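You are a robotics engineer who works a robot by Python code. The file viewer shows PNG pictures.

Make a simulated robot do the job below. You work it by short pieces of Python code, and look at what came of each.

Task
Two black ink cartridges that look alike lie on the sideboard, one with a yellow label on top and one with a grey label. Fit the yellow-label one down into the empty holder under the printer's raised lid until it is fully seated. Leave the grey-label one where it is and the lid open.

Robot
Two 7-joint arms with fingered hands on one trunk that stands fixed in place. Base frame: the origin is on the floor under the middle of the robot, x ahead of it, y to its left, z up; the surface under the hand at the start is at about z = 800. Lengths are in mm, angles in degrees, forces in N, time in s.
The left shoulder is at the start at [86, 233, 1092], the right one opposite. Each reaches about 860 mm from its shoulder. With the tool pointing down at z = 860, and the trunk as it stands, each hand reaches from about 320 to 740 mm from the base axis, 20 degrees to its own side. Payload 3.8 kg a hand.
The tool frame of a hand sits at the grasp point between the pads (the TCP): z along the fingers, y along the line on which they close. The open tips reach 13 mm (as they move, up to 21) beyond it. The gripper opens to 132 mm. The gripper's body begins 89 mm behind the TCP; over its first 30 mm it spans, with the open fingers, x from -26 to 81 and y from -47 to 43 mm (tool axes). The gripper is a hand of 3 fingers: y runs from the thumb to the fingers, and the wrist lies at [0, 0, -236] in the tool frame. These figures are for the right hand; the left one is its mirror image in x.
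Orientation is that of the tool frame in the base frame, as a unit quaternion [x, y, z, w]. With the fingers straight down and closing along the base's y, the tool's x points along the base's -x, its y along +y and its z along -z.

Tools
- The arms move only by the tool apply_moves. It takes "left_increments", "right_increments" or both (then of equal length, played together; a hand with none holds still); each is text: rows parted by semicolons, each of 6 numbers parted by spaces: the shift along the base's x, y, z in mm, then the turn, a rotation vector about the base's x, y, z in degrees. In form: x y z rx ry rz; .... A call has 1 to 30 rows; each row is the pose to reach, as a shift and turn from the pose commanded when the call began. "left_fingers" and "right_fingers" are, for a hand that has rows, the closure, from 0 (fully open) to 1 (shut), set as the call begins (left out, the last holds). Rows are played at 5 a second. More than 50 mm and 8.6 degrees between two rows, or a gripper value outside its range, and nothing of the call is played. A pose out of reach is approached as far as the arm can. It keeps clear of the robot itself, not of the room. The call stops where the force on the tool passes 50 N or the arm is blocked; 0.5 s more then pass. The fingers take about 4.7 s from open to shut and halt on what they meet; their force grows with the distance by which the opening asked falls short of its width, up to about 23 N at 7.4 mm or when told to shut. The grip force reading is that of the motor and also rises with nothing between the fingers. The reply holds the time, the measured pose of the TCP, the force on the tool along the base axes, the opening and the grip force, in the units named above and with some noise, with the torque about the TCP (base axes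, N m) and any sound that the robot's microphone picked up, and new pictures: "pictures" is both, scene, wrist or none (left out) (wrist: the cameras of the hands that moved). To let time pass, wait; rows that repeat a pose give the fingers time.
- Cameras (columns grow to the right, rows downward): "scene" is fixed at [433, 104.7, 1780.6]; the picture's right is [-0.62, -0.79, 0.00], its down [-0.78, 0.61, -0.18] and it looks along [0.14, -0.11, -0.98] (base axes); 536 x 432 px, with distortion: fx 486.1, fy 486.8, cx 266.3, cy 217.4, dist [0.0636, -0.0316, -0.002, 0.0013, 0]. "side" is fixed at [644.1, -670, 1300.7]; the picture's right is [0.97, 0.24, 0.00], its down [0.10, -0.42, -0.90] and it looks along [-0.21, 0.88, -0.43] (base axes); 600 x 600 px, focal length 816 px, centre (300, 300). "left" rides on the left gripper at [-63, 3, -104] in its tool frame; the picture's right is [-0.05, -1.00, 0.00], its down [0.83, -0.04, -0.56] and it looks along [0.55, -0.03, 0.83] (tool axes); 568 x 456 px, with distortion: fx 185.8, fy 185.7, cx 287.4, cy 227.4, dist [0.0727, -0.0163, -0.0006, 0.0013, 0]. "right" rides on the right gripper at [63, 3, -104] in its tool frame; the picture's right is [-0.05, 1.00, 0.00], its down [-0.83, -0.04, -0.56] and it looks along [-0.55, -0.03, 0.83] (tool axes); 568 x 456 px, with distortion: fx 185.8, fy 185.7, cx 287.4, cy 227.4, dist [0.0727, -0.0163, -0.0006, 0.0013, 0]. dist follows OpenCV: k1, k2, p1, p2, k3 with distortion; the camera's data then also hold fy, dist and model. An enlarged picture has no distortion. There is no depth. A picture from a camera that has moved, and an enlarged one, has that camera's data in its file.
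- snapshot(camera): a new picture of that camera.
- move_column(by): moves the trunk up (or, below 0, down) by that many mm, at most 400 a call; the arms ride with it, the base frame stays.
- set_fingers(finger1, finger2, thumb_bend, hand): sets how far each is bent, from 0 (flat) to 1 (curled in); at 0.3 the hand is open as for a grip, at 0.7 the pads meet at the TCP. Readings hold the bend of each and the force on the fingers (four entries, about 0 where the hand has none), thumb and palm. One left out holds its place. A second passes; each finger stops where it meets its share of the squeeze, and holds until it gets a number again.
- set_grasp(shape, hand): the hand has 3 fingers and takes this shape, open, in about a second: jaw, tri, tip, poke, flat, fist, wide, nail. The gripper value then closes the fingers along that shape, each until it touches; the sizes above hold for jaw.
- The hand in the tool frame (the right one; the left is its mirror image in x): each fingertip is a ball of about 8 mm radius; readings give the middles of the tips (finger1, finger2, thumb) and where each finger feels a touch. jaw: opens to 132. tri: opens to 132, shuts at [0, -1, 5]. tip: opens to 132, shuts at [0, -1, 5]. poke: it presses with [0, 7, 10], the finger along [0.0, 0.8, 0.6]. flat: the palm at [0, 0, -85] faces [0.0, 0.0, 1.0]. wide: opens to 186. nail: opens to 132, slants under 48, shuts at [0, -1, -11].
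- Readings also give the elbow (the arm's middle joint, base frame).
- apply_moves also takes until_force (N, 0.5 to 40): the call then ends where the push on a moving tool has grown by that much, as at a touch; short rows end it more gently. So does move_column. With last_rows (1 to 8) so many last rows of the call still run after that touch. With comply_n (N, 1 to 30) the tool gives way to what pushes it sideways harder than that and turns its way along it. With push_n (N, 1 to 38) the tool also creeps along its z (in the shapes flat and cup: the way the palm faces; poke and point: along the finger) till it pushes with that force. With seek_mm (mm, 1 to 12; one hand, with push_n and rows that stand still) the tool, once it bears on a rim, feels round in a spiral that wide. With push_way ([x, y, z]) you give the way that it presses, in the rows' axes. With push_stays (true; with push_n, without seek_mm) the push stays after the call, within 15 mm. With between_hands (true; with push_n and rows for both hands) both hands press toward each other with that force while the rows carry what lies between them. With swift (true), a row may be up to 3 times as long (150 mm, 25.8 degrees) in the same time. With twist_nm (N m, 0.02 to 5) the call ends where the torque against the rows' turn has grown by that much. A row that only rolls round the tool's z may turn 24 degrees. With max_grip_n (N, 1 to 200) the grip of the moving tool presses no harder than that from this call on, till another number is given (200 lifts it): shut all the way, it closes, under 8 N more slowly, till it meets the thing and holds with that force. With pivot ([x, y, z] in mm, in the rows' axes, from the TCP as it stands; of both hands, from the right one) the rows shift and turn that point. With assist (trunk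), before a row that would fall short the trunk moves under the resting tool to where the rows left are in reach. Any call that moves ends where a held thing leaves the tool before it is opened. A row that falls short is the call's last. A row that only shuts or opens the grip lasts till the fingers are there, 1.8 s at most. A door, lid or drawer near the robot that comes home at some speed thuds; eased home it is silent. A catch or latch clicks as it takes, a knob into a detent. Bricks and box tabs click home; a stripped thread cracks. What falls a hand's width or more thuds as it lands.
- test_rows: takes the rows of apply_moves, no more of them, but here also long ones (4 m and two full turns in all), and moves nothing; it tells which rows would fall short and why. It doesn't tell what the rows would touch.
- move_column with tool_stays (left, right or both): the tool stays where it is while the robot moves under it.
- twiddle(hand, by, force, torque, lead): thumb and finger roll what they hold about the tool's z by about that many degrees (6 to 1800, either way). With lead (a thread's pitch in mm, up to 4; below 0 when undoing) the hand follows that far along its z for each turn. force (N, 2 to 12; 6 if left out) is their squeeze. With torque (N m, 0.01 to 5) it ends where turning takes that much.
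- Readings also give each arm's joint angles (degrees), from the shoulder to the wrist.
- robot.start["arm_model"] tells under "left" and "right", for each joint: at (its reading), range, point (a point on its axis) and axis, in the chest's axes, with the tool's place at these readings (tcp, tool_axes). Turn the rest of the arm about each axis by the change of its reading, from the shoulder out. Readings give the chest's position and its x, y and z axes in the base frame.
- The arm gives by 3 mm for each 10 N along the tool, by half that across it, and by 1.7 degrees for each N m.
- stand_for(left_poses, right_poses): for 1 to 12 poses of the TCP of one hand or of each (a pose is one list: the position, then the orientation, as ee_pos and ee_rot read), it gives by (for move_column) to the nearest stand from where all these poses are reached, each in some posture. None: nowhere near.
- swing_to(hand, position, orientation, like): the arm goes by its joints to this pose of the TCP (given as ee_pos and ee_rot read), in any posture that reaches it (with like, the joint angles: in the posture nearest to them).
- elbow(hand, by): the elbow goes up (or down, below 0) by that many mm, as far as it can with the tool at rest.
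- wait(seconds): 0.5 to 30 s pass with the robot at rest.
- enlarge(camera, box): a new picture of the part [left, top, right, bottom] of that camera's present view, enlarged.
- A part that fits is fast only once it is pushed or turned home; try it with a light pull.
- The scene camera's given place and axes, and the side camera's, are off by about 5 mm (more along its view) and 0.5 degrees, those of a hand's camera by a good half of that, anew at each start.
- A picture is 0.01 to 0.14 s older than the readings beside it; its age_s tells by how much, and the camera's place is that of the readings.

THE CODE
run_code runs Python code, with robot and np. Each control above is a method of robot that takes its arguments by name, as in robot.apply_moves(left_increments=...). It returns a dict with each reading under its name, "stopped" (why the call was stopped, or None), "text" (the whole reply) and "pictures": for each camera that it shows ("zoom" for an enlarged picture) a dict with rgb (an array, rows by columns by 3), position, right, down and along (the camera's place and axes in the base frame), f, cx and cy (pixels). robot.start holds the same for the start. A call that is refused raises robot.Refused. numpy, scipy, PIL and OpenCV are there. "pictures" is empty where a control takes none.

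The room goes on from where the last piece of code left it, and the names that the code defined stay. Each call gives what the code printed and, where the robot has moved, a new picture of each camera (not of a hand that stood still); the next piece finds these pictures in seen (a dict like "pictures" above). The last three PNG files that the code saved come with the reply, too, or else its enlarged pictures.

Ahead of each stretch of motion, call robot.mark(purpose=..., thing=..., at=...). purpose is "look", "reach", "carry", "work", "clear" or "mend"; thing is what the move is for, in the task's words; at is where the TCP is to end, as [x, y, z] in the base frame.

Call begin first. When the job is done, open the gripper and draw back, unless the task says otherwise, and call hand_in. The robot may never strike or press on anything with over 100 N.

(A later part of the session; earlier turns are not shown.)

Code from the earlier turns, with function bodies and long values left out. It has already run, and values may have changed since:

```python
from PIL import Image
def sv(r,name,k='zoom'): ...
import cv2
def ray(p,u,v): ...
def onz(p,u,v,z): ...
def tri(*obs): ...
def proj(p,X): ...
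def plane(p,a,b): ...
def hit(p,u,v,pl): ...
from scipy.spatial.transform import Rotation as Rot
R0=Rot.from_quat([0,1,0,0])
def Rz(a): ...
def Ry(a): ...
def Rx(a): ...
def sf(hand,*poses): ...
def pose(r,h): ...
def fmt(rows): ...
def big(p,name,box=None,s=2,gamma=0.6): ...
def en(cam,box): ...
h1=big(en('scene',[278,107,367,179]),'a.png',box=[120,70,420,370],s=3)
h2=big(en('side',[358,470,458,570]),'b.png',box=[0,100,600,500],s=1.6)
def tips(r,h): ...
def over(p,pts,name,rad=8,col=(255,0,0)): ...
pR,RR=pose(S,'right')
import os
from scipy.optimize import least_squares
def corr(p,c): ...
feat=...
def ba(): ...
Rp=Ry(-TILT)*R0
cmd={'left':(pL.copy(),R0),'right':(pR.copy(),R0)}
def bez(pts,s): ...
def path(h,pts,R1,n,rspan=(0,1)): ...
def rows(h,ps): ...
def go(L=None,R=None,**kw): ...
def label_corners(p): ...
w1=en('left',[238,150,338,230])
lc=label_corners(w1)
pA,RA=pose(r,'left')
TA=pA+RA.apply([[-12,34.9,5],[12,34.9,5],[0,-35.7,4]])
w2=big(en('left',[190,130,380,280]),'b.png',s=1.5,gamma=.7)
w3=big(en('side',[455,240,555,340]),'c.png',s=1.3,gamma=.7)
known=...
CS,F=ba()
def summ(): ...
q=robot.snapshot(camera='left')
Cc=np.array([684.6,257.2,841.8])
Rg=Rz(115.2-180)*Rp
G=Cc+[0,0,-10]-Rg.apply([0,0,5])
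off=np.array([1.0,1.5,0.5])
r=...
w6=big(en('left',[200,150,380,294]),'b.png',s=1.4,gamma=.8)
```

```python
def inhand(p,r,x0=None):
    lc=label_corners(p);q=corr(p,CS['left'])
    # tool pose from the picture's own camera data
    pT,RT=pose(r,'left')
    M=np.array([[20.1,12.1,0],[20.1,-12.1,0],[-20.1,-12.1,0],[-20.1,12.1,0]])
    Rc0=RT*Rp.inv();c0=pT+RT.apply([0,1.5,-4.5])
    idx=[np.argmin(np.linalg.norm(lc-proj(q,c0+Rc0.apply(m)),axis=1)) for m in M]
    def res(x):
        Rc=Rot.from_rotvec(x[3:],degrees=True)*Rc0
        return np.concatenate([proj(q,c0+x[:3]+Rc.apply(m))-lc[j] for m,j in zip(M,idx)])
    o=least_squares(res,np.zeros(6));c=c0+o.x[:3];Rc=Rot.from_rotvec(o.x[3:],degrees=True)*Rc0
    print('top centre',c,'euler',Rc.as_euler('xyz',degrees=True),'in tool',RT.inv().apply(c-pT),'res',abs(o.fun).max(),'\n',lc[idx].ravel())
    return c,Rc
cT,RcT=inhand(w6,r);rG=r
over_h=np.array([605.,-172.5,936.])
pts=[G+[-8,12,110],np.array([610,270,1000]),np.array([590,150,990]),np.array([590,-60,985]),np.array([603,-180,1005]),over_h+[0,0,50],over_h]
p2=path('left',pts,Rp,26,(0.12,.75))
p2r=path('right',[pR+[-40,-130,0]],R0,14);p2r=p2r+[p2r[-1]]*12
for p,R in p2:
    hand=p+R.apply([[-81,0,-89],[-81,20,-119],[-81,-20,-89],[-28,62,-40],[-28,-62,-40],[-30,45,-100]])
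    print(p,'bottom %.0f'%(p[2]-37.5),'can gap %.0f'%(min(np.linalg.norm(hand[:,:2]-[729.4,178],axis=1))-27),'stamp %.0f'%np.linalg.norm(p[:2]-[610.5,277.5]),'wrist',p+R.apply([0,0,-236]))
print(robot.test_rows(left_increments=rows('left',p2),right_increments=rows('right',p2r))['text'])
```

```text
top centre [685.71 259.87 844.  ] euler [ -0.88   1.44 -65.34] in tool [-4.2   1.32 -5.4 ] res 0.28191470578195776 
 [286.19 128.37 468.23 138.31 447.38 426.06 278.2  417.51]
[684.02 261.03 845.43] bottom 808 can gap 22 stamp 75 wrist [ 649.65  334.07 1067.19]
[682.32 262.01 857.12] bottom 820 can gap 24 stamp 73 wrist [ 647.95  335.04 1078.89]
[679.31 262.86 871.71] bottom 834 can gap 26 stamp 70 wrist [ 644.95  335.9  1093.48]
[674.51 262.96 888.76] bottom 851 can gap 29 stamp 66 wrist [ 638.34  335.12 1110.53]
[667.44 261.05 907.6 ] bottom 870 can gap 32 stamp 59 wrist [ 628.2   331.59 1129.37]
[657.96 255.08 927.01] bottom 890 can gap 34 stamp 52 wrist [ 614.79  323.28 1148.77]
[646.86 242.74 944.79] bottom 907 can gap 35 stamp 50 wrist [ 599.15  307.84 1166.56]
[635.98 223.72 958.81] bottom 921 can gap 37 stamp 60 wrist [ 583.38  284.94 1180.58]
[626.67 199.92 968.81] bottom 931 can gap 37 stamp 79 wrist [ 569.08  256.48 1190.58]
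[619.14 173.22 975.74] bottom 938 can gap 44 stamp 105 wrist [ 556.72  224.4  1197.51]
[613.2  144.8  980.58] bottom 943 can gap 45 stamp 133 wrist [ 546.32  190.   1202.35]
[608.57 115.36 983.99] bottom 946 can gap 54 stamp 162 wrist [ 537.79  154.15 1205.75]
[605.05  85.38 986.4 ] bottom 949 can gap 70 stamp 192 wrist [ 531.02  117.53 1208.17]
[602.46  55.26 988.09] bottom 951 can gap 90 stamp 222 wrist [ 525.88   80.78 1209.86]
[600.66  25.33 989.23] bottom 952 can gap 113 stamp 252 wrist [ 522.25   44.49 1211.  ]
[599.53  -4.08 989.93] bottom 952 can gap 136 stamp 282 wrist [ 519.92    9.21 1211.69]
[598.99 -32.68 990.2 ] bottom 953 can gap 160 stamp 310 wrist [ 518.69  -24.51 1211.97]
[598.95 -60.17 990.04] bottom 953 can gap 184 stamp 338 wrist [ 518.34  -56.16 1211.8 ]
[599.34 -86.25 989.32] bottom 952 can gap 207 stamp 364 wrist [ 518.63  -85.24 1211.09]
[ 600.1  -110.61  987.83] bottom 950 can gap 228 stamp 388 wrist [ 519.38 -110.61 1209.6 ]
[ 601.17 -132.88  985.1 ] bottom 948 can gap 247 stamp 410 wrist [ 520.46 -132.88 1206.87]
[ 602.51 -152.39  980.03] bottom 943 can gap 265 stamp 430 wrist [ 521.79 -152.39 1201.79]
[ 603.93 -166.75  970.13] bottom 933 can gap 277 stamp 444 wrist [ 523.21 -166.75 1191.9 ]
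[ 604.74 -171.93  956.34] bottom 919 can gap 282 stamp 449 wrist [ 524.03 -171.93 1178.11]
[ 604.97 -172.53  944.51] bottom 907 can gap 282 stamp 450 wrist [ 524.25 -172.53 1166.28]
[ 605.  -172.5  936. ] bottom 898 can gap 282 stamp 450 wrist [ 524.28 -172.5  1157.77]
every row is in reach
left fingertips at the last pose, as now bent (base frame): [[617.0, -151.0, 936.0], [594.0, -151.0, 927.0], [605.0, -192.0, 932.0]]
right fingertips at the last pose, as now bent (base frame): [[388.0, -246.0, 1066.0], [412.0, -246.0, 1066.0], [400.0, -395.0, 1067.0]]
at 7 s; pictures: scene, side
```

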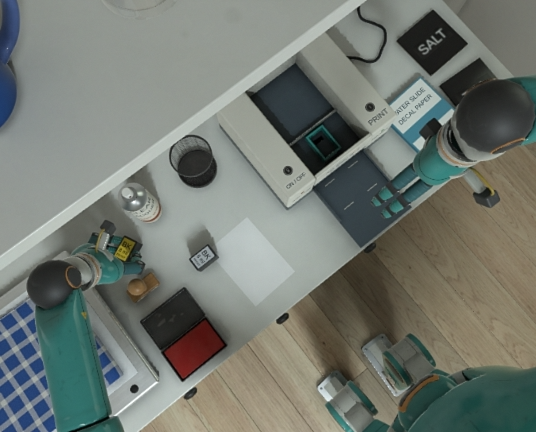

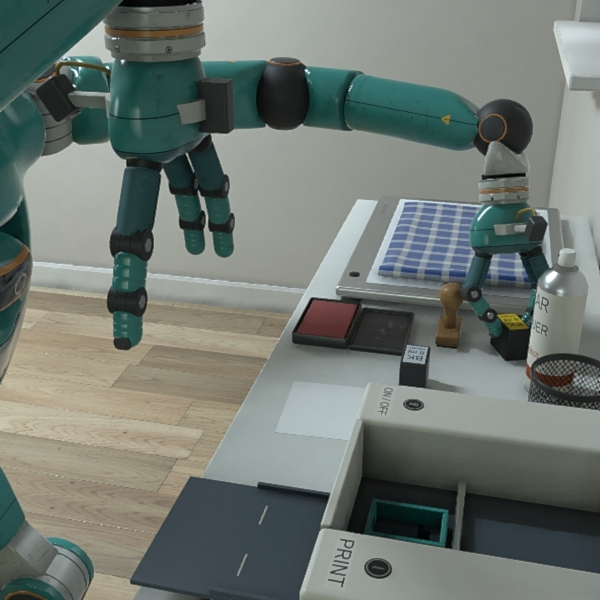

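```python
robot.mark(purpose='carry',thing='yellow-label ink cartridge',at=[605.,-172.5,897.])
r=go(L=p2,R=p2r)
print((pose(r,'left')[1]*Rp.inv()).as_rotvec(degrees=True))
w7=big(en('left',[200,140,380,284]),'a.png',s=1.6,gamma=.6)
w8=big(en('side',[330,410,490,570]),'b.png',s=1.5,gamma=.6)
cT,RcT=inhand(w7,r)
```

```text
time: 12.2
left_ee_pos: [604.4, -170.7, 933.7]
left_ee_rot: [0.002, 0.985, -0.002, 0.173]
left_ft_force: [0.3, -0.8, -0.6]
left_wrist_torque: [-0.02, 0.01, 0.01]
left_grip_width: 26.1
left_gripper_force: 23.1
left_shape: jaw
left_bend: [0.62, 0.62, 0.63]
left_finger forces: [10.2, 10.1, 0.1, 0.0, 20.4, 0.1]
left_fingertips: [[-12.1, 22.6, 5.5], [11.4, 21.4, 5.3], [-0.1, -18.8, 4.0]]
left_touch: [[-12.1, 16.6, 5.6], [11.5, 15.3, 4.8], [0.3, -12.6, 3.9]]
left_joint angles: [131.1, 6.6, -81.4, 43.7, -94.4, 82.3, -24.3]
left_elbow: [367.9, 86.9, 1147.1]
right_ee_pos: [401.1, -320.8, 1070.8]
right_ee_rot: [0.0, 1.0, 0.0, 0.001]
right_ft_force: [0.3, 0.1, 0.5]
right_wrist_torque: [-0.01, -0.02, 0.01]
right_grip_width: 131.9
right_gripper_force: 0.1
right_shape: jaw
right_bend: [0.3, 0.3, 0.3]
right_finger forces: [0.0, 0.0, 0.1, 0.0, 0.0, 0.1]
right_fingertips: [[11.9, 74.0, 4.5], [-12.5, 74.5, 5.5], [0.7, -74.0, 3.9]]
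right_joint angles: [118.3, 96.8, -56.7, 113.1, 117.9, -110.9, -38.7]
right_elbow: [208.0, -515.7, 1185.8]
left joints allow a turn about the tool's z of: [140.0, -190.0]
right joints allow a turn about the tool's z of: [210.0, -130.0]
trunk travel left (down, up): [-379.0, 103.0]
chest position: [40.0, -0.1, 1078.2]
chest axes: [[0.8964, 0.0, -0.4433], [0.0, 1.0, 0.0], [0.4433, 0.0, 0.8964]]
stopped: None
[-0.19  0.08 -0.27]
top centre [ 604.94 -170.01  940.73] euler [-1.69 -0.05 -0.63] in tool [-2.9   0.67 -6.42] res 0.3985978783602775 
 [327.03 195.91 537.21 206.86 511.76 536.62 319.03 526.32]
at 12 s; pictures: scene, right, left, side, a.png, b.png
```

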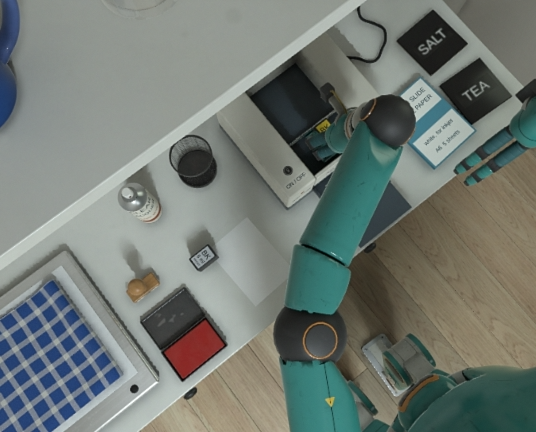

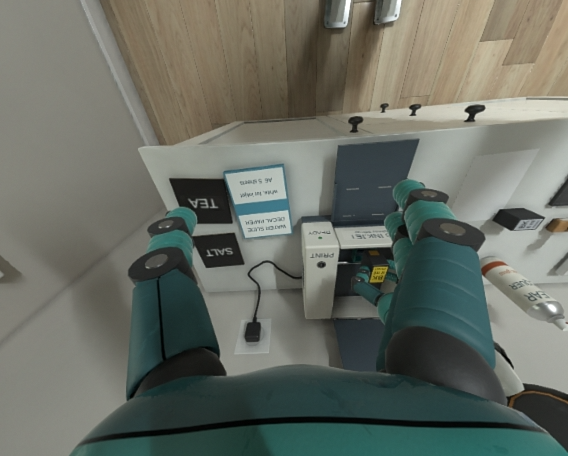

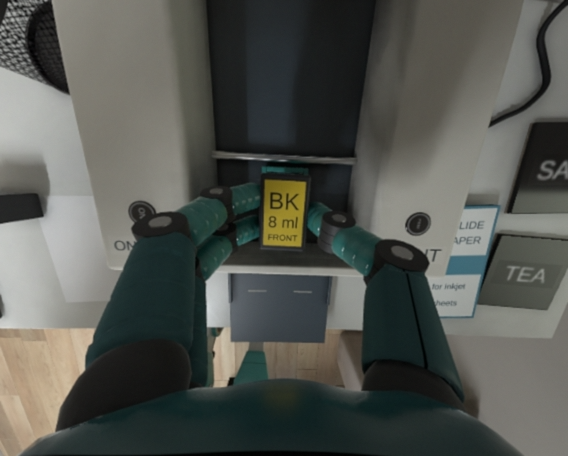

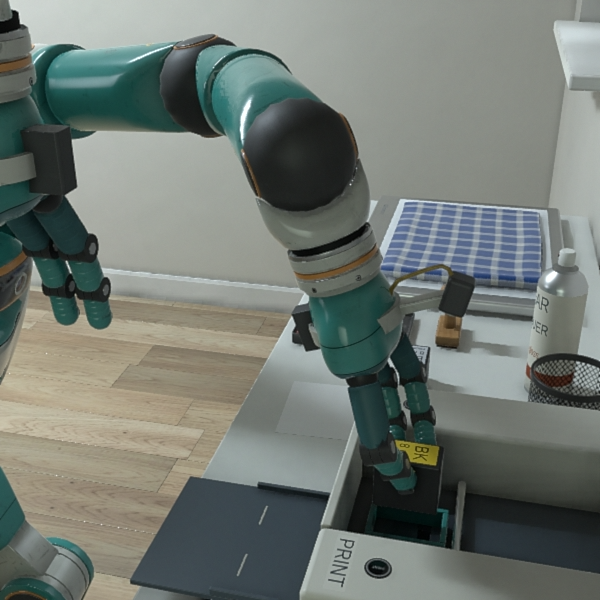

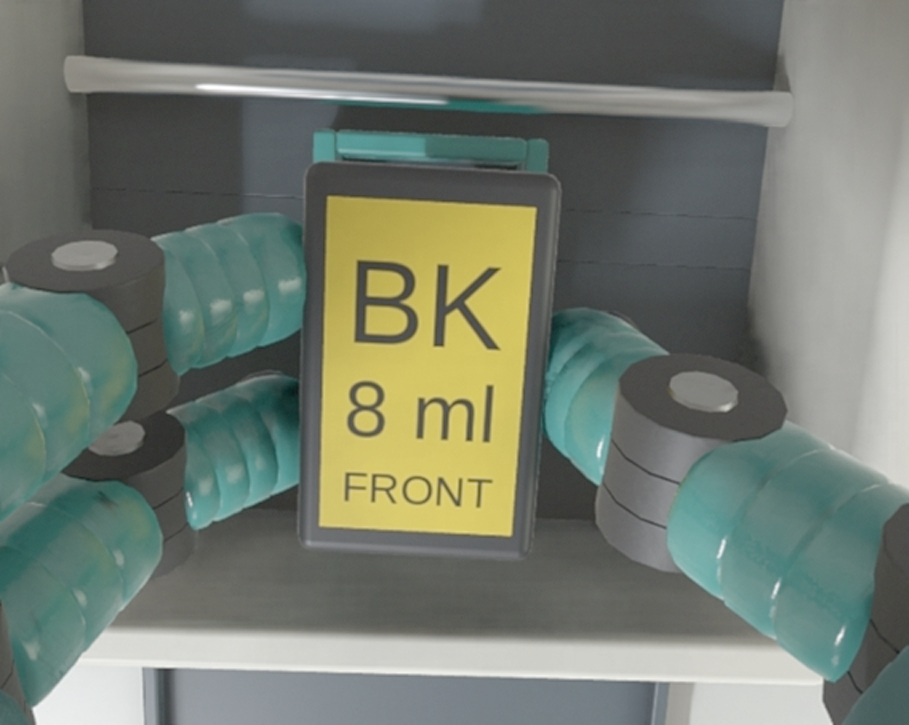

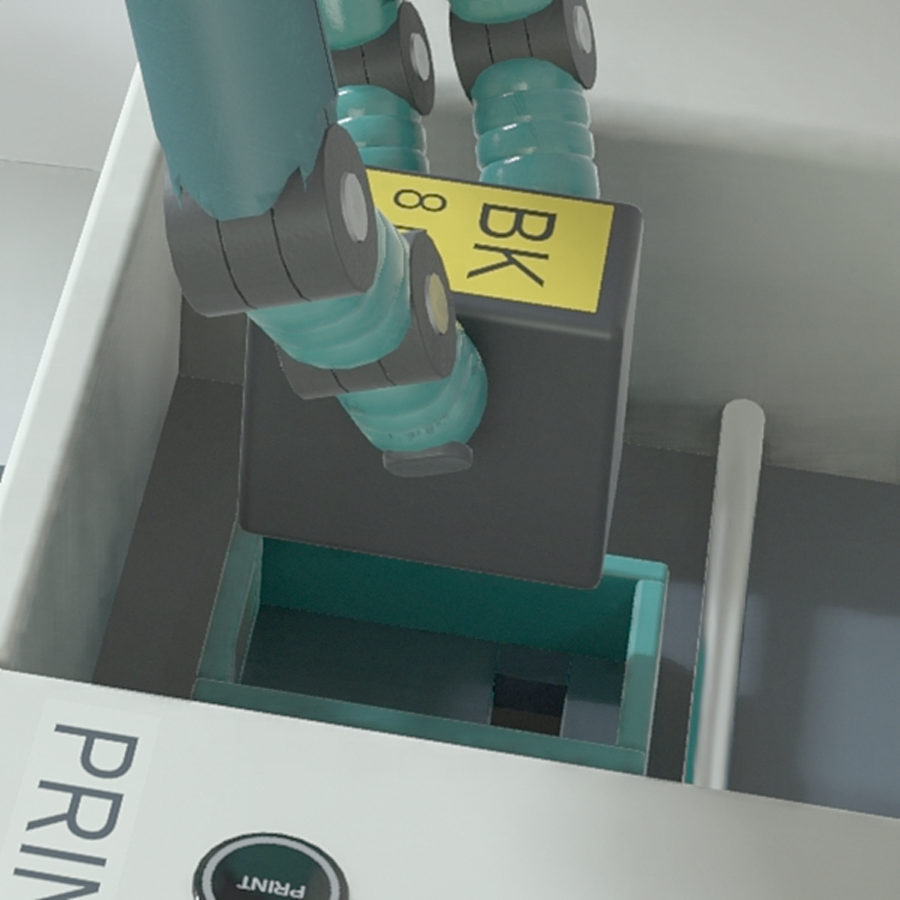

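```python
w9=big(en('scene',[278,95,367,167]),'a.png',s=1.7,gamma=.6)
wa=big(en('left',[100,170,190,250]),'d.png',s=1,gamma=.7)
wb=big(en('left',[375,185,465,265]),'d.png',s=1,gamma=.7);os.remove('d.png')
Image.fromarray(np.hstack([wa['rgb'],wb['rgb']])).save('b.png')
wc=big(en('right',[305,225,405,305]),'c.png',s=1.6,gamma=.6)
print(proj(corr(wa,CS['left']),F['on']),proj(corr(wb,CS['left']),F['print'])+[568,0],proj(corr(wc,CS['right']),F['print']))
for p in (w7,wa,wb):print(p['position'],p['along'])
```

```text
[268.15 236.35] [852.48 214.1 ] [162.08 353.96]
[ 625.9 -167.8 1053.5] [-0.24 -0.03 -0.97]
[ 625.9 -167.8 1053.5] [-0.24 -0.03 -0.97]
[ 625.9 -167.8 1053.5] [-0.24 -0.03 -0.97]
at 12 s; pictures: a.png, b.png, c.png
```

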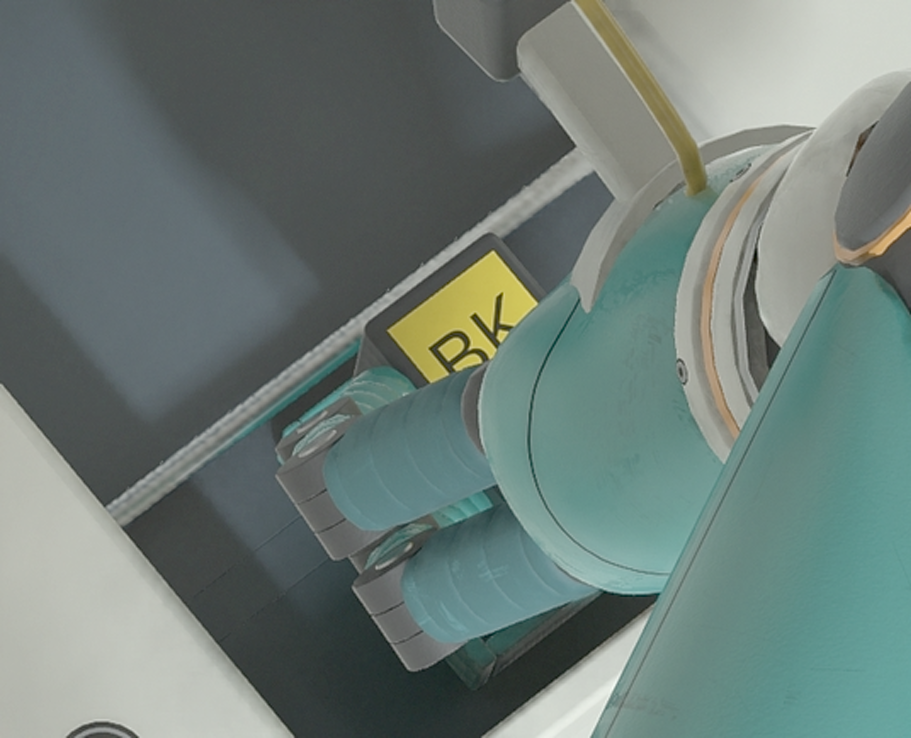

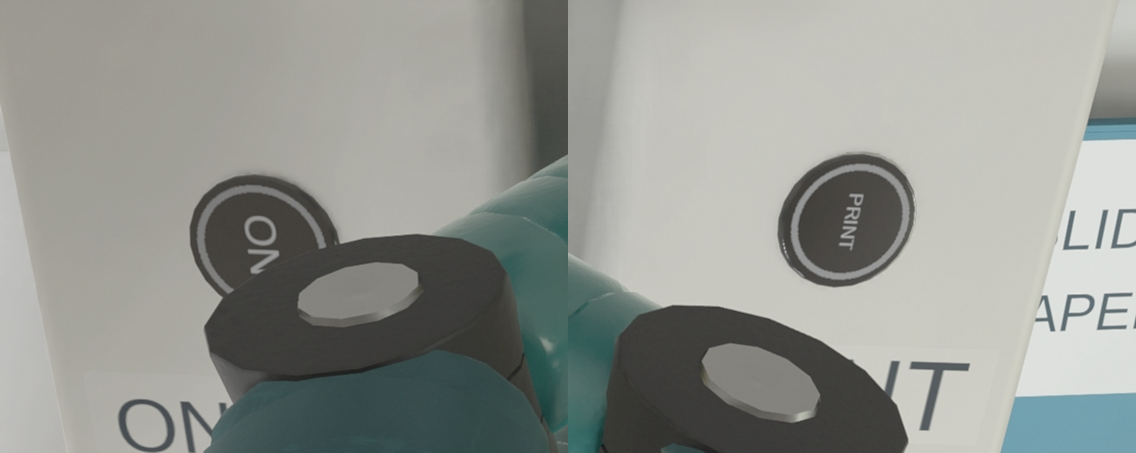

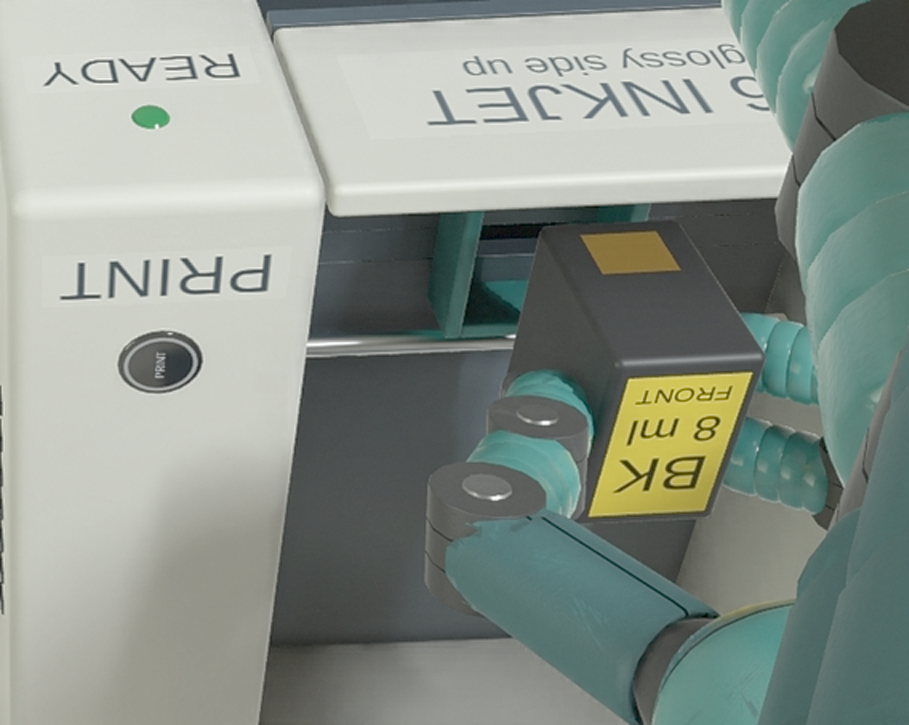

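```python
feat['on'].append(('left',wa,(261,247)));feat['print']+=[('left',wb,(851-568,222)),('right',wc,(160,365))]
feat['s0']=[('scene',h1,(167,316)),('side',h2,(866,261)),('left',w7,(334,130))]
feat['s1']=[('scene',h1,(411,130)),('side',h2,(831,545)),('left',w7,(528,139))]
feat['k0']=[('scene',w9,(386,331)),('side',w8,(614,205)),('left',w7,(327,195.9)),('right',wc,(705,510))]
feat['k1']=[('scene',w9,(494,250)),('side',w8,(597,313)),('left',w7,(537.2,206.9)),('right',wc,(588,517))]
feat['k2']=[('left',w7,(511.8,536.6)),('right',wc,(627,378))]
feat['k3']=[('left',w7,(319,526.3)),('right',wc,(753,372))]
CS,F=ba();summ()
K=np.array([F['k%d'%i] for i in range(4)]);print(K,K.mean(0),F['s0'],F['s1'],F['hole0'],F['hole1'])
print([F['h%d'%i] for i in range(4)])
print('bottom front near corner',tri((corr(w8,CS['side']),239,531),(corr(wc,CS['right']),539,225)))
def box(p,c,Rc,name):
    im=p['rgb'].copy();V=[c+Rc.apply([sx*24,sy*15,z]) for z in (0,-42) for sx,sy in ((1,1),(1,-1),(-1,-1),(-1,1))];U=[tuple((proj(p,v)*16).astype(int)) for v in V]
    for i in range(4):
        for a,b in ((i,(i+1)%4),(4+i,4+(i+1)%4),(i,i+4)):cv2.line(im,U[a],U[b],(255,0,0),1,cv2.LINE_AA,4)
    Image.fromarray(im).save(name)
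box(corr(w8,CS['side']),K.mean(0),Rz(-.5),'a.png');box(corr(wc,CS['right']),K.mean(0),Rz(-.5),'b.png')
```

```text
rms 0.5518323117807018 2.579067197719489
y [684.39 256.91 842.2 ] 115.10420728685803 40.14989083061094 24.216930590356334
h [ 607.14 -170.87  876.42] 179.67982776469606 52.337492797449876 33.65926286862954
[[ 625.5  -158.16  940.56]
 [ 625.3  -182.47  941.32]
 [ 585.13 -182.2   941.47]
 [ 585.39 -157.97  940.85]] [ 605.33 -170.2   941.05] [ 636.71 -153.82  876.13] [ 636.58 -188.01  876.58] [ 624.89 -159.99  861.07] [ 615.07 -159.69  860.51]
[array([ 633.27, -154.09,  876.11]), array([ 633.35, -187.95,  876.61]), array([ 581.15, -187.45,  876.36]), array([ 580.79, -154.  ,  876.6 ])]
bottom front near corner (array([ 581.6, -186.1,  900.5]), [0.3, 0.3])
at 12 s; pictures: a.png, b.png
```

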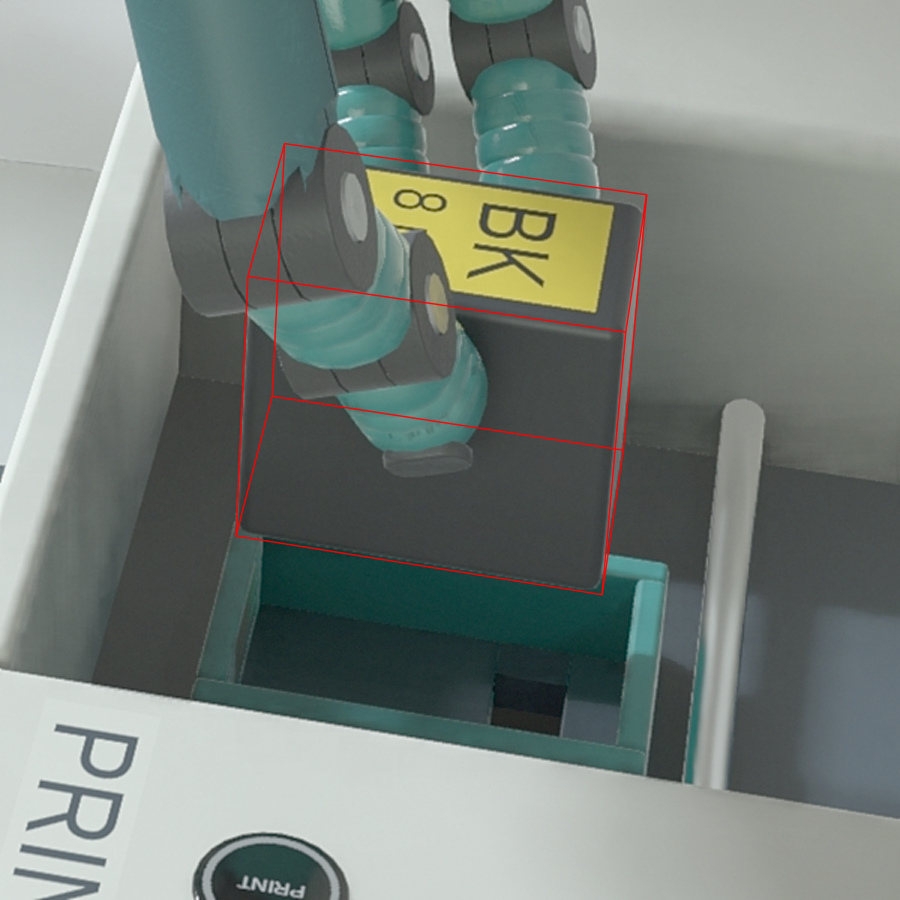

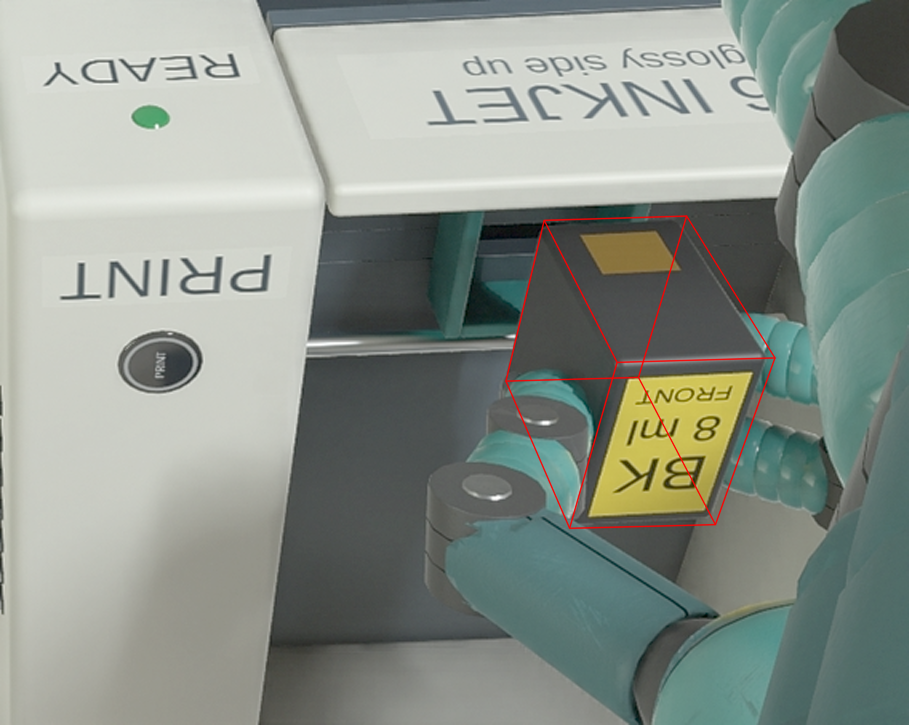

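```python
Ri=Rz(0.2)*Rx(1.4)*Rp
b=cmd['left'][0]+[1.8,-0.4,0]
p3=[(cmd['left'][0]+[1.2,-.3,-4],Rz(.1)*Rx(.8)*Rp)]+[(b+[0,0,-d],Ri) for d in (8.5,13,17,21,24,27,30,32.5,35,37,38.5,40,41.5,43)]
robot.mark(purpose='carry',thing='yellow-label ink cartridge',at=[606.,-171.,895.])
r=go(L=p3,until_force=5)
w7=big(en('left',[200,140,380,284]),'a.png',s=1.6,gamma=.6)
w8=big(en('side',[330,410,490,570]),'b.png',s=1.5,gamma=.6)
wc=big(en('right',[305,225,405,305]),'c.png',s=1.6,gamma=.6)
cT,RcT=inhand(w7,r)
```

```text
time: 15.7
left_ee_pos: [606.1, -173.6, 896.7]
left_ee_rot: [0.0, 0.984, 0.012, 0.176]
left_ft_force: [0.2, 0.5, 4.2]
left_wrist_torque: [0.0, 0.01, 0.0]
left_grip_width: 25.8
left_gripper_force: 23.2
left_shape: jaw
left_bend: [0.62, 0.62, 0.63]
left_finger forces: [10.9, 11.0, 0.0, 0.0, 21.6, 0.0]
left_fingertips: [[-12.1, 22.6, 5.5], [11.4, 21.4, 5.3], [-0.1, -18.8, 4.0]]
left_touch: [[-13.0, 16.6, 5.5], [12.0, 16.5, 4.6], [0.2, -13.8, 4.2]]
left_joint angles: [128.3, 3.3, -83.6, 40.4, -96.1, 80.3, -24.4]
left_elbow: [365.3, 72.6, 1121.5]
left joints allow a turn about the tool's z of: [140.0, -190.0]
trunk travel left (down, up): [-379.0, 103.0]
chest position: [39.6, 0.0, 1078.2]
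chest axes: [[0.8966, 0.0, -0.4429], [0.0, 1.0, -0.0001], [0.4429, 0.0001, 0.8966]]
stopped: None
top centre [ 608.76 -171.15  902.37] euler [-0.46 -0.36 -0.38] in tool [-4.45  2.57 -4.34] res 0.4249040248122924 
 [326.37 195.83 537.17 206.83 511.47 537.44 318.55 526.83]
at 16 s; pictures: scene, left, side, a.png, b.png, c.png
```

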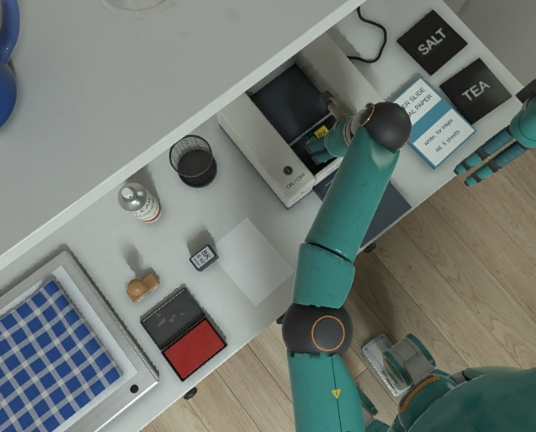

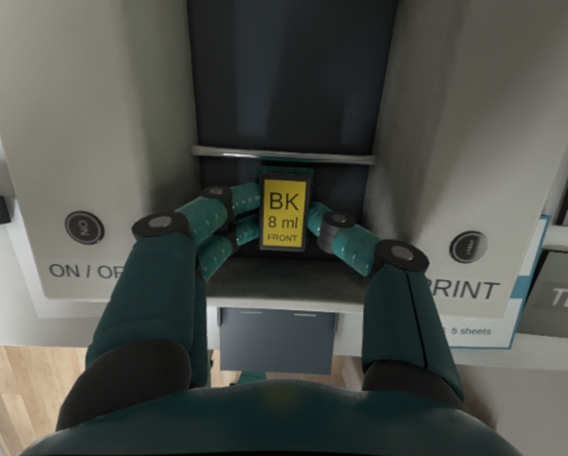

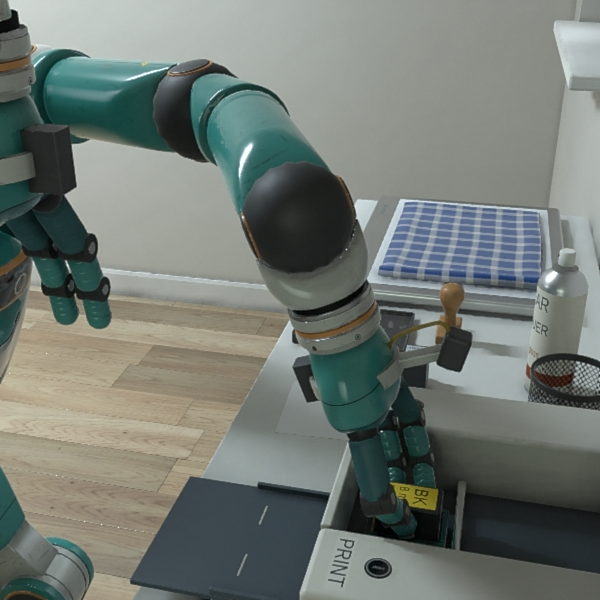

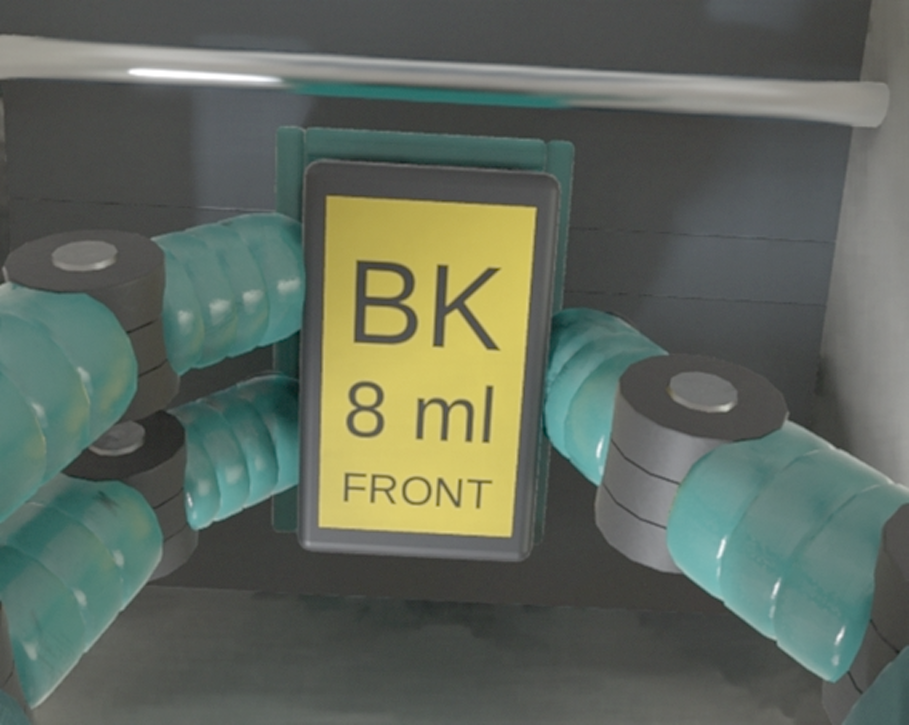

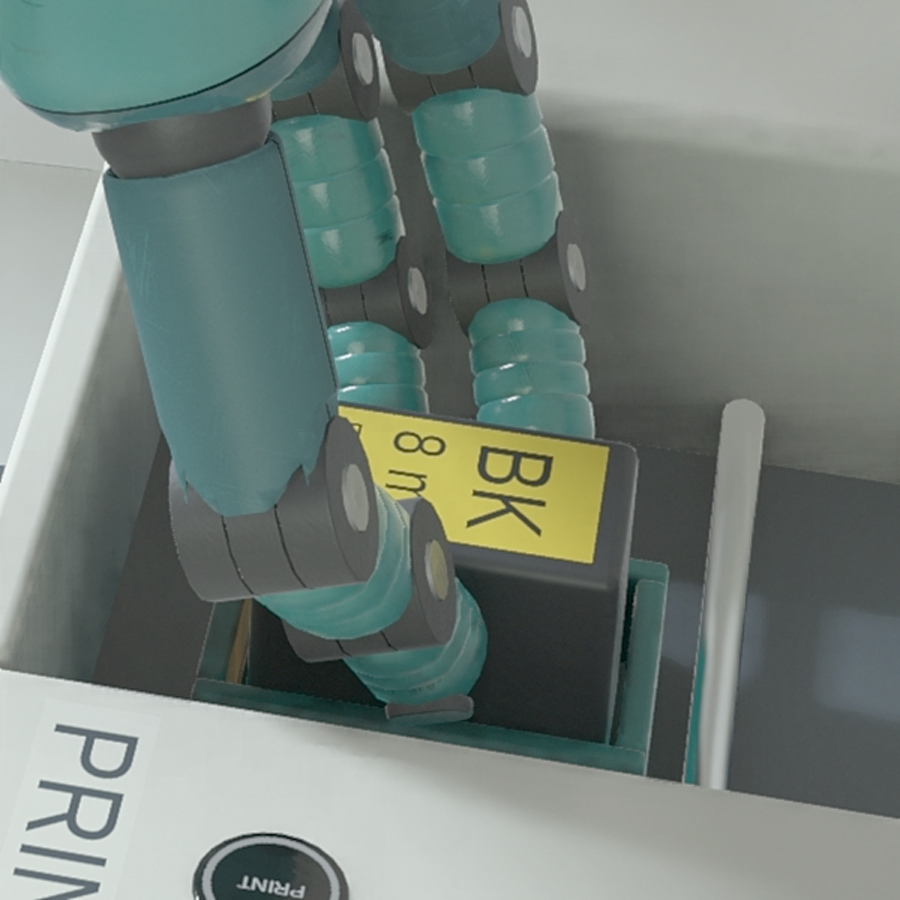

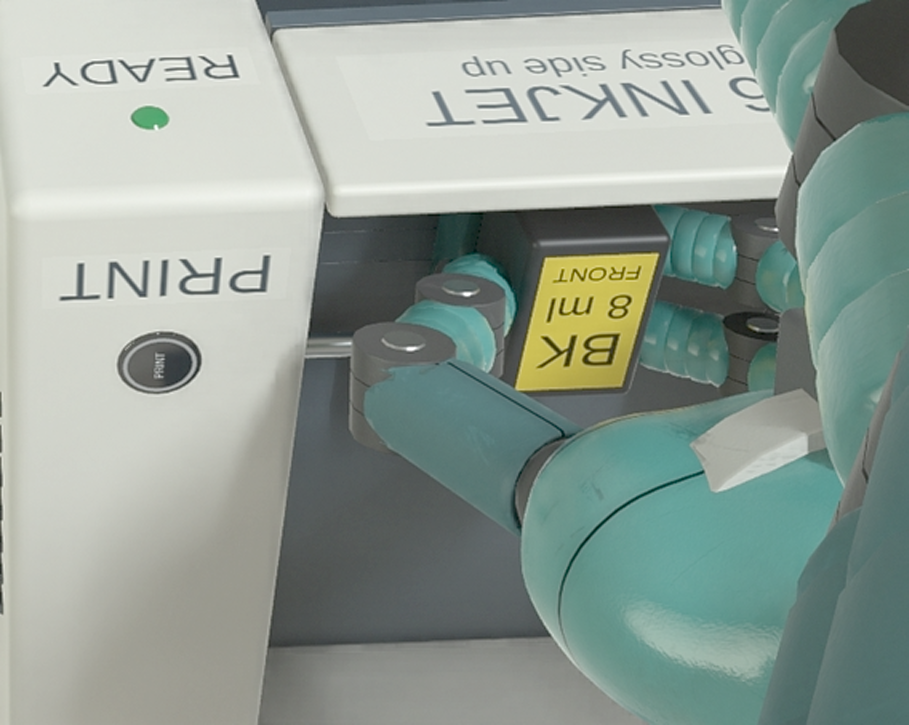

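```python
def T(*o): return tri(*[(corr(p,CS[c]),*uv) for c,p,uv in o])
print(T(('side',w8,(608,447)),('left',w7,(326.4,195.8)),('right',wc,(622,387))),T(('side',w8,(592,564)),('left',w7,(537.2,206.8)),('right',wc,(515,391))))
print(T(('left',w7,(511.5,537.4)),('right',wc,(545,257))),T(('left',w7,(318.6,526.8)),('right',wc,(659,253))))
robot.mark(purpose='work',thing='yellow-label ink cartridge',at=[606.,-173.,895.])
r=go(L=[cmd['left']]*6,push_n=15,push_way=[0,0,-1])
w7=big(en('left',[200,140,380,284]),'a.png',s=1.6,gamma=.6)
w8=big(en('side',[330,410,490,570]),'b.png',s=1.5,gamma=.6)
wc=big(en('right',[305,225,405,305]),'c.png',s=1.6,gamma=.6)
cT,RcT=inhand(w7,r)
```

```text
(array([ 628.3, -159.8,  902.6]), [0.8, 0.8, 0.5]) (array([ 628.3, -183.9,  902.6]), [0.8, 0.7, 0.5])
(array([ 588.7, -183.6,  902. ]), [0.5, 0.5]) (array([ 588.9, -159.4,  901.9]), [0.5, 0.5])
time: 17.1
left_ee_pos: [605.3, -174.5, 894.9]
left_ee_rot: [0.0, 0.984, 0.011, 0.179]
left_ft_force: [-0.4, 0.2, 14.4]
left_mean force: [-0.16, 0.33, 12.21]
left_wrist_torque: [0.01, -0.01, 0.0]
left_grip_width: 25.8
left_gripper_force: 23.4
left_shape: jaw
left_bend: [0.62, 0.62, 0.63]
left_finger forces: [11.5, 11.8, 0.0, 0.0, 23.0, 0.0]
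left_fingertips: [[-12.1, 22.6, 5.5], [11.4, 21.4, 5.3], [-0.1, -18.8, 4.0]]
left_touch: [[-12.1, 16.3, 4.4], [11.4, 15.3, 4.8], [0.1, -14.0, 4.3]]
left_joint angles: [128.2, 3.5, -83.7, 40.8, -96.4, 80.0, -24.0]
left_elbow: [370.0, 76.2, 1123.5]
left joints allow a turn about the tool's z of: [140.0, -200.0]
trunk travel left (down, up): [-379.0, 103.0]
chest position: [39.2, -0.1, 1078.7]
chest axes: [[0.8969, -0.0001, -0.4423], [0.0, 1.0, -0.0003], [0.4423, 0.0003, 0.8969]]
stopped: None
top centre [ 608.93 -172.11  903.45] euler [-0.69 -0.2  -0.29] in tool [-6.4   2.56 -6.67] res 0.37861095074833884 
 [326.76 195.62 538.35 206.53 512.93 539.23 318.76 528.54]
at 17 s; pictures: scene, side, a.png, b.png, c.png
```

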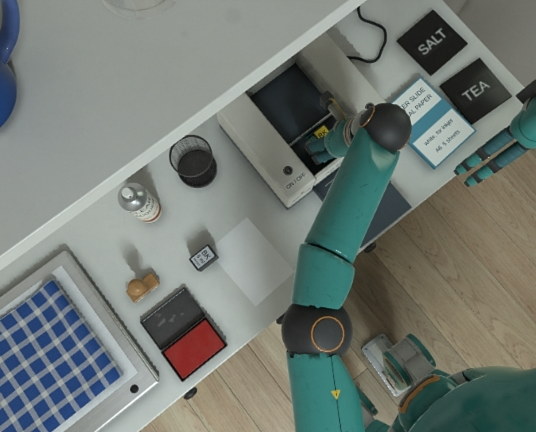

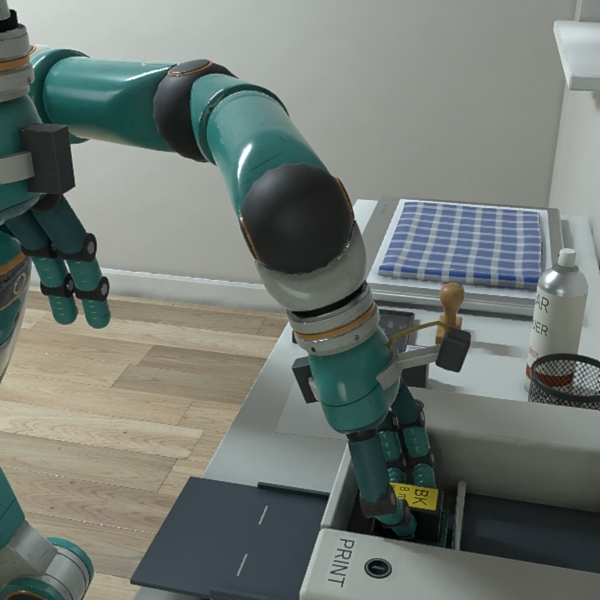

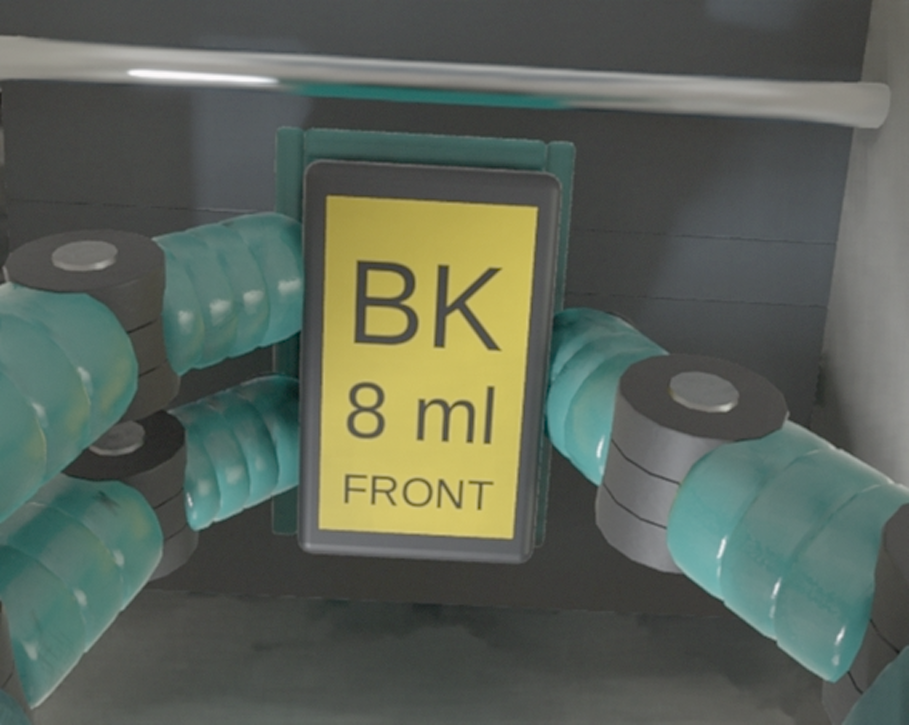

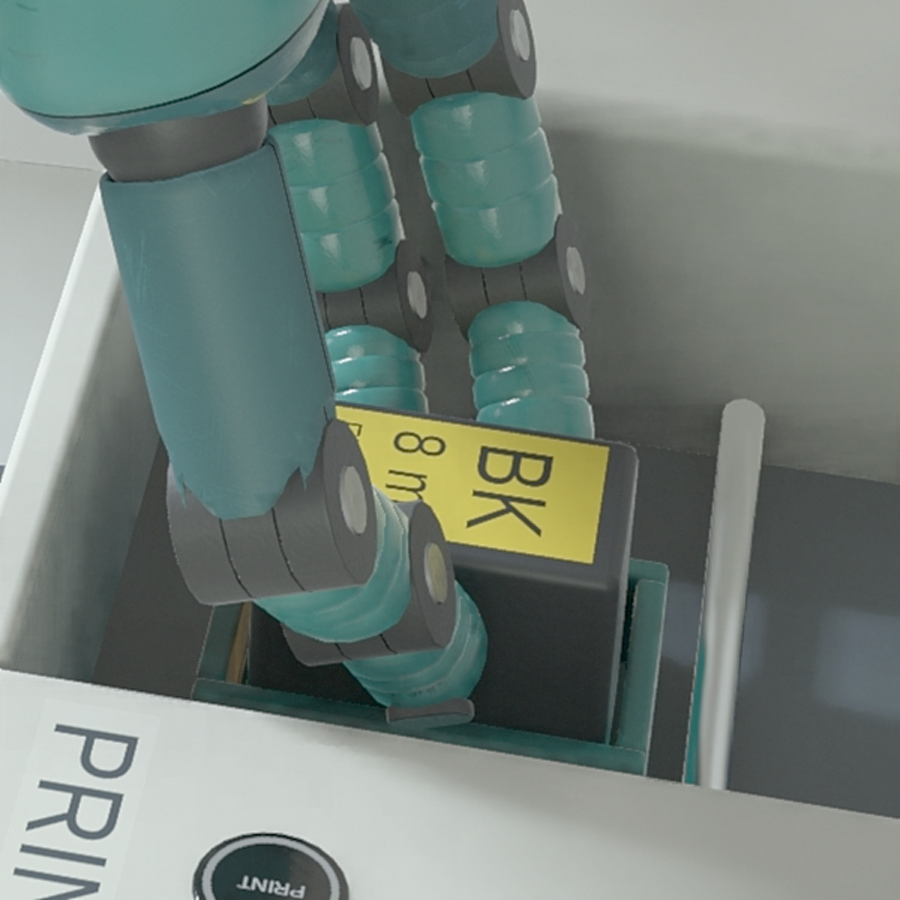

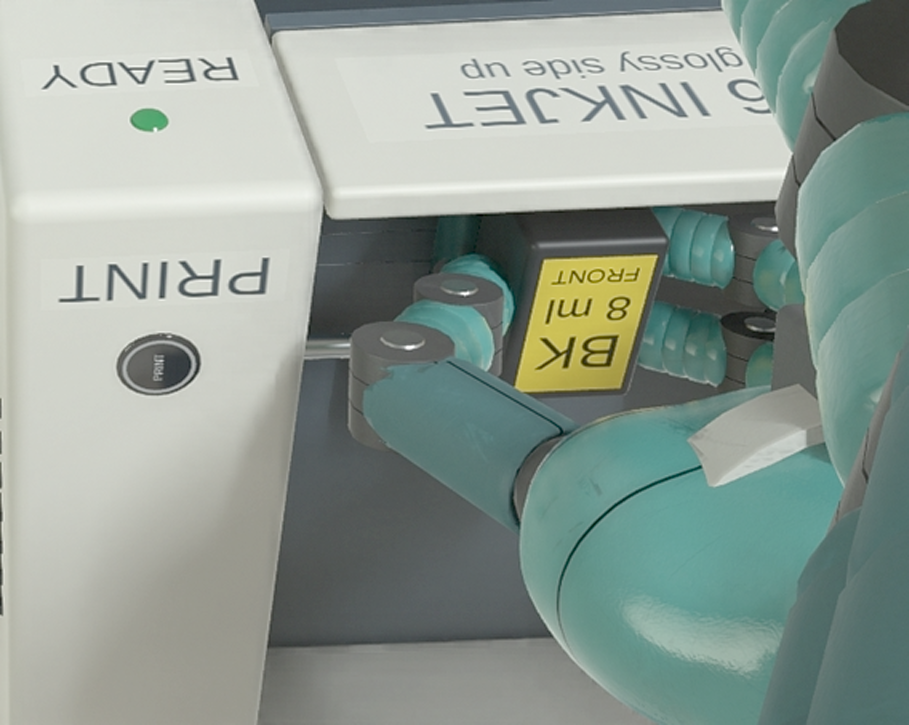

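```python
c0=cmd['left'];b=c0[0]+[0,0,4]
end=np.array([490.,40.,1030.])
cmd['left']=(b,Ri)
up=path('left',[b+[4,0,70],b+[4,0,130],np.array([560,-110,1020]),end],Rp,15,(.35,1))
cmd['left']=c0
p4=[(b,Ri)]*4+up
for p,R in p4:print(p)
t=robot.test_rows(left_increments=rows('left',p4))['text'];print(t)
if t.startswith('every row'):
    robot.mark(purpose='clear',thing='yellow-label ink cartridge',at=[float(v) for v in end])
    r=go(L=p4,left_fingers=0.67)
    e1=big(en('scene',[278,103,367,175]),'a.png',s=1.6,gamma=.6)
    e2=big(en('side',[330,410,490,570]),'b.png',s=1.5,gamma=.6)
    e3=big(en('right',[295,205,415,301]),'c.png',s=1.6,gamma=.7)
```

```text
[ 606.8 -172.9  897. ]
[ 606.8 -172.9  897. ]
[ 606.8 -172.9  897. ]
[ 606.8 -172.9  897. ]
[ 607.31 -172.89  906.52]
[ 607.91 -172.72  921.38]
[ 608.   -171.79  940.73]
[ 606.26 -168.4   963.45]
[ 600.16 -158.97  986.66]
[ 588.43 -140.95 1004.25]
[ 573.91 -117.75 1014.3 ]
[ 559.01  -92.73 1019.77]
[ 544.66  -67.47 1022.92]
[ 531.33  -42.93 1024.94]
[ 519.33  -19.97 1026.4 ]
[ 508.96    0.61 1027.59]
[ 500.45   17.99 1028.61]
[ 494.05   31.39 1029.44]
[ 490.   40. 1030.]
every row is in reach
left fingertips at the last pose, as now bent (base frame): [[502.0, 62.0, 1023.0], [480.0, 62.0, 1015.0], [491.0, 21.0, 1020.0]]
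time: 21.4
left_ee_pos: [488.2, 38.1, 1024.6]
left_ee_rot: [0.0, 0.985, 0.0, 0.174]
left_ft_force: [-1.1, -0.3, -0.4]
left_wrist_torque: [-0.03, 0.02, 0.03]
left_grip_width: 43.6
left_gripper_force: 0.0
left_shape: jaw
left_bend: [0.57, 0.57, 0.57]
left_finger forces: [0.1, 0.0, 0.0, 0.0, 0.0, 0.0]
left_fingertips: [[-12.2, 29.5, 4.4], [11.4, 30.4, 5.7], [-0.2, -31.6, 3.7]]
left_joint angles: [132.0, 52.8, -72.7, 109.5, -86.2, 93.4, -3.5]
left_elbow: [369.0, 334.3, 1213.7]
left joints allow a turn about the tool's z of: [160.0, -170.0]
trunk travel left (down, up): [-379.0, 103.0]
chest position: [40.3, -0.5, 1079.8]
chest axes: [[0.8964, 0.0, -0.4432], [0.0, 1.0, 0.0], [0.4432, 0.0, 0.8964]]
stopped: None
at 21 s; pictures: scene, left, side, a.png, b.png, c.png
```

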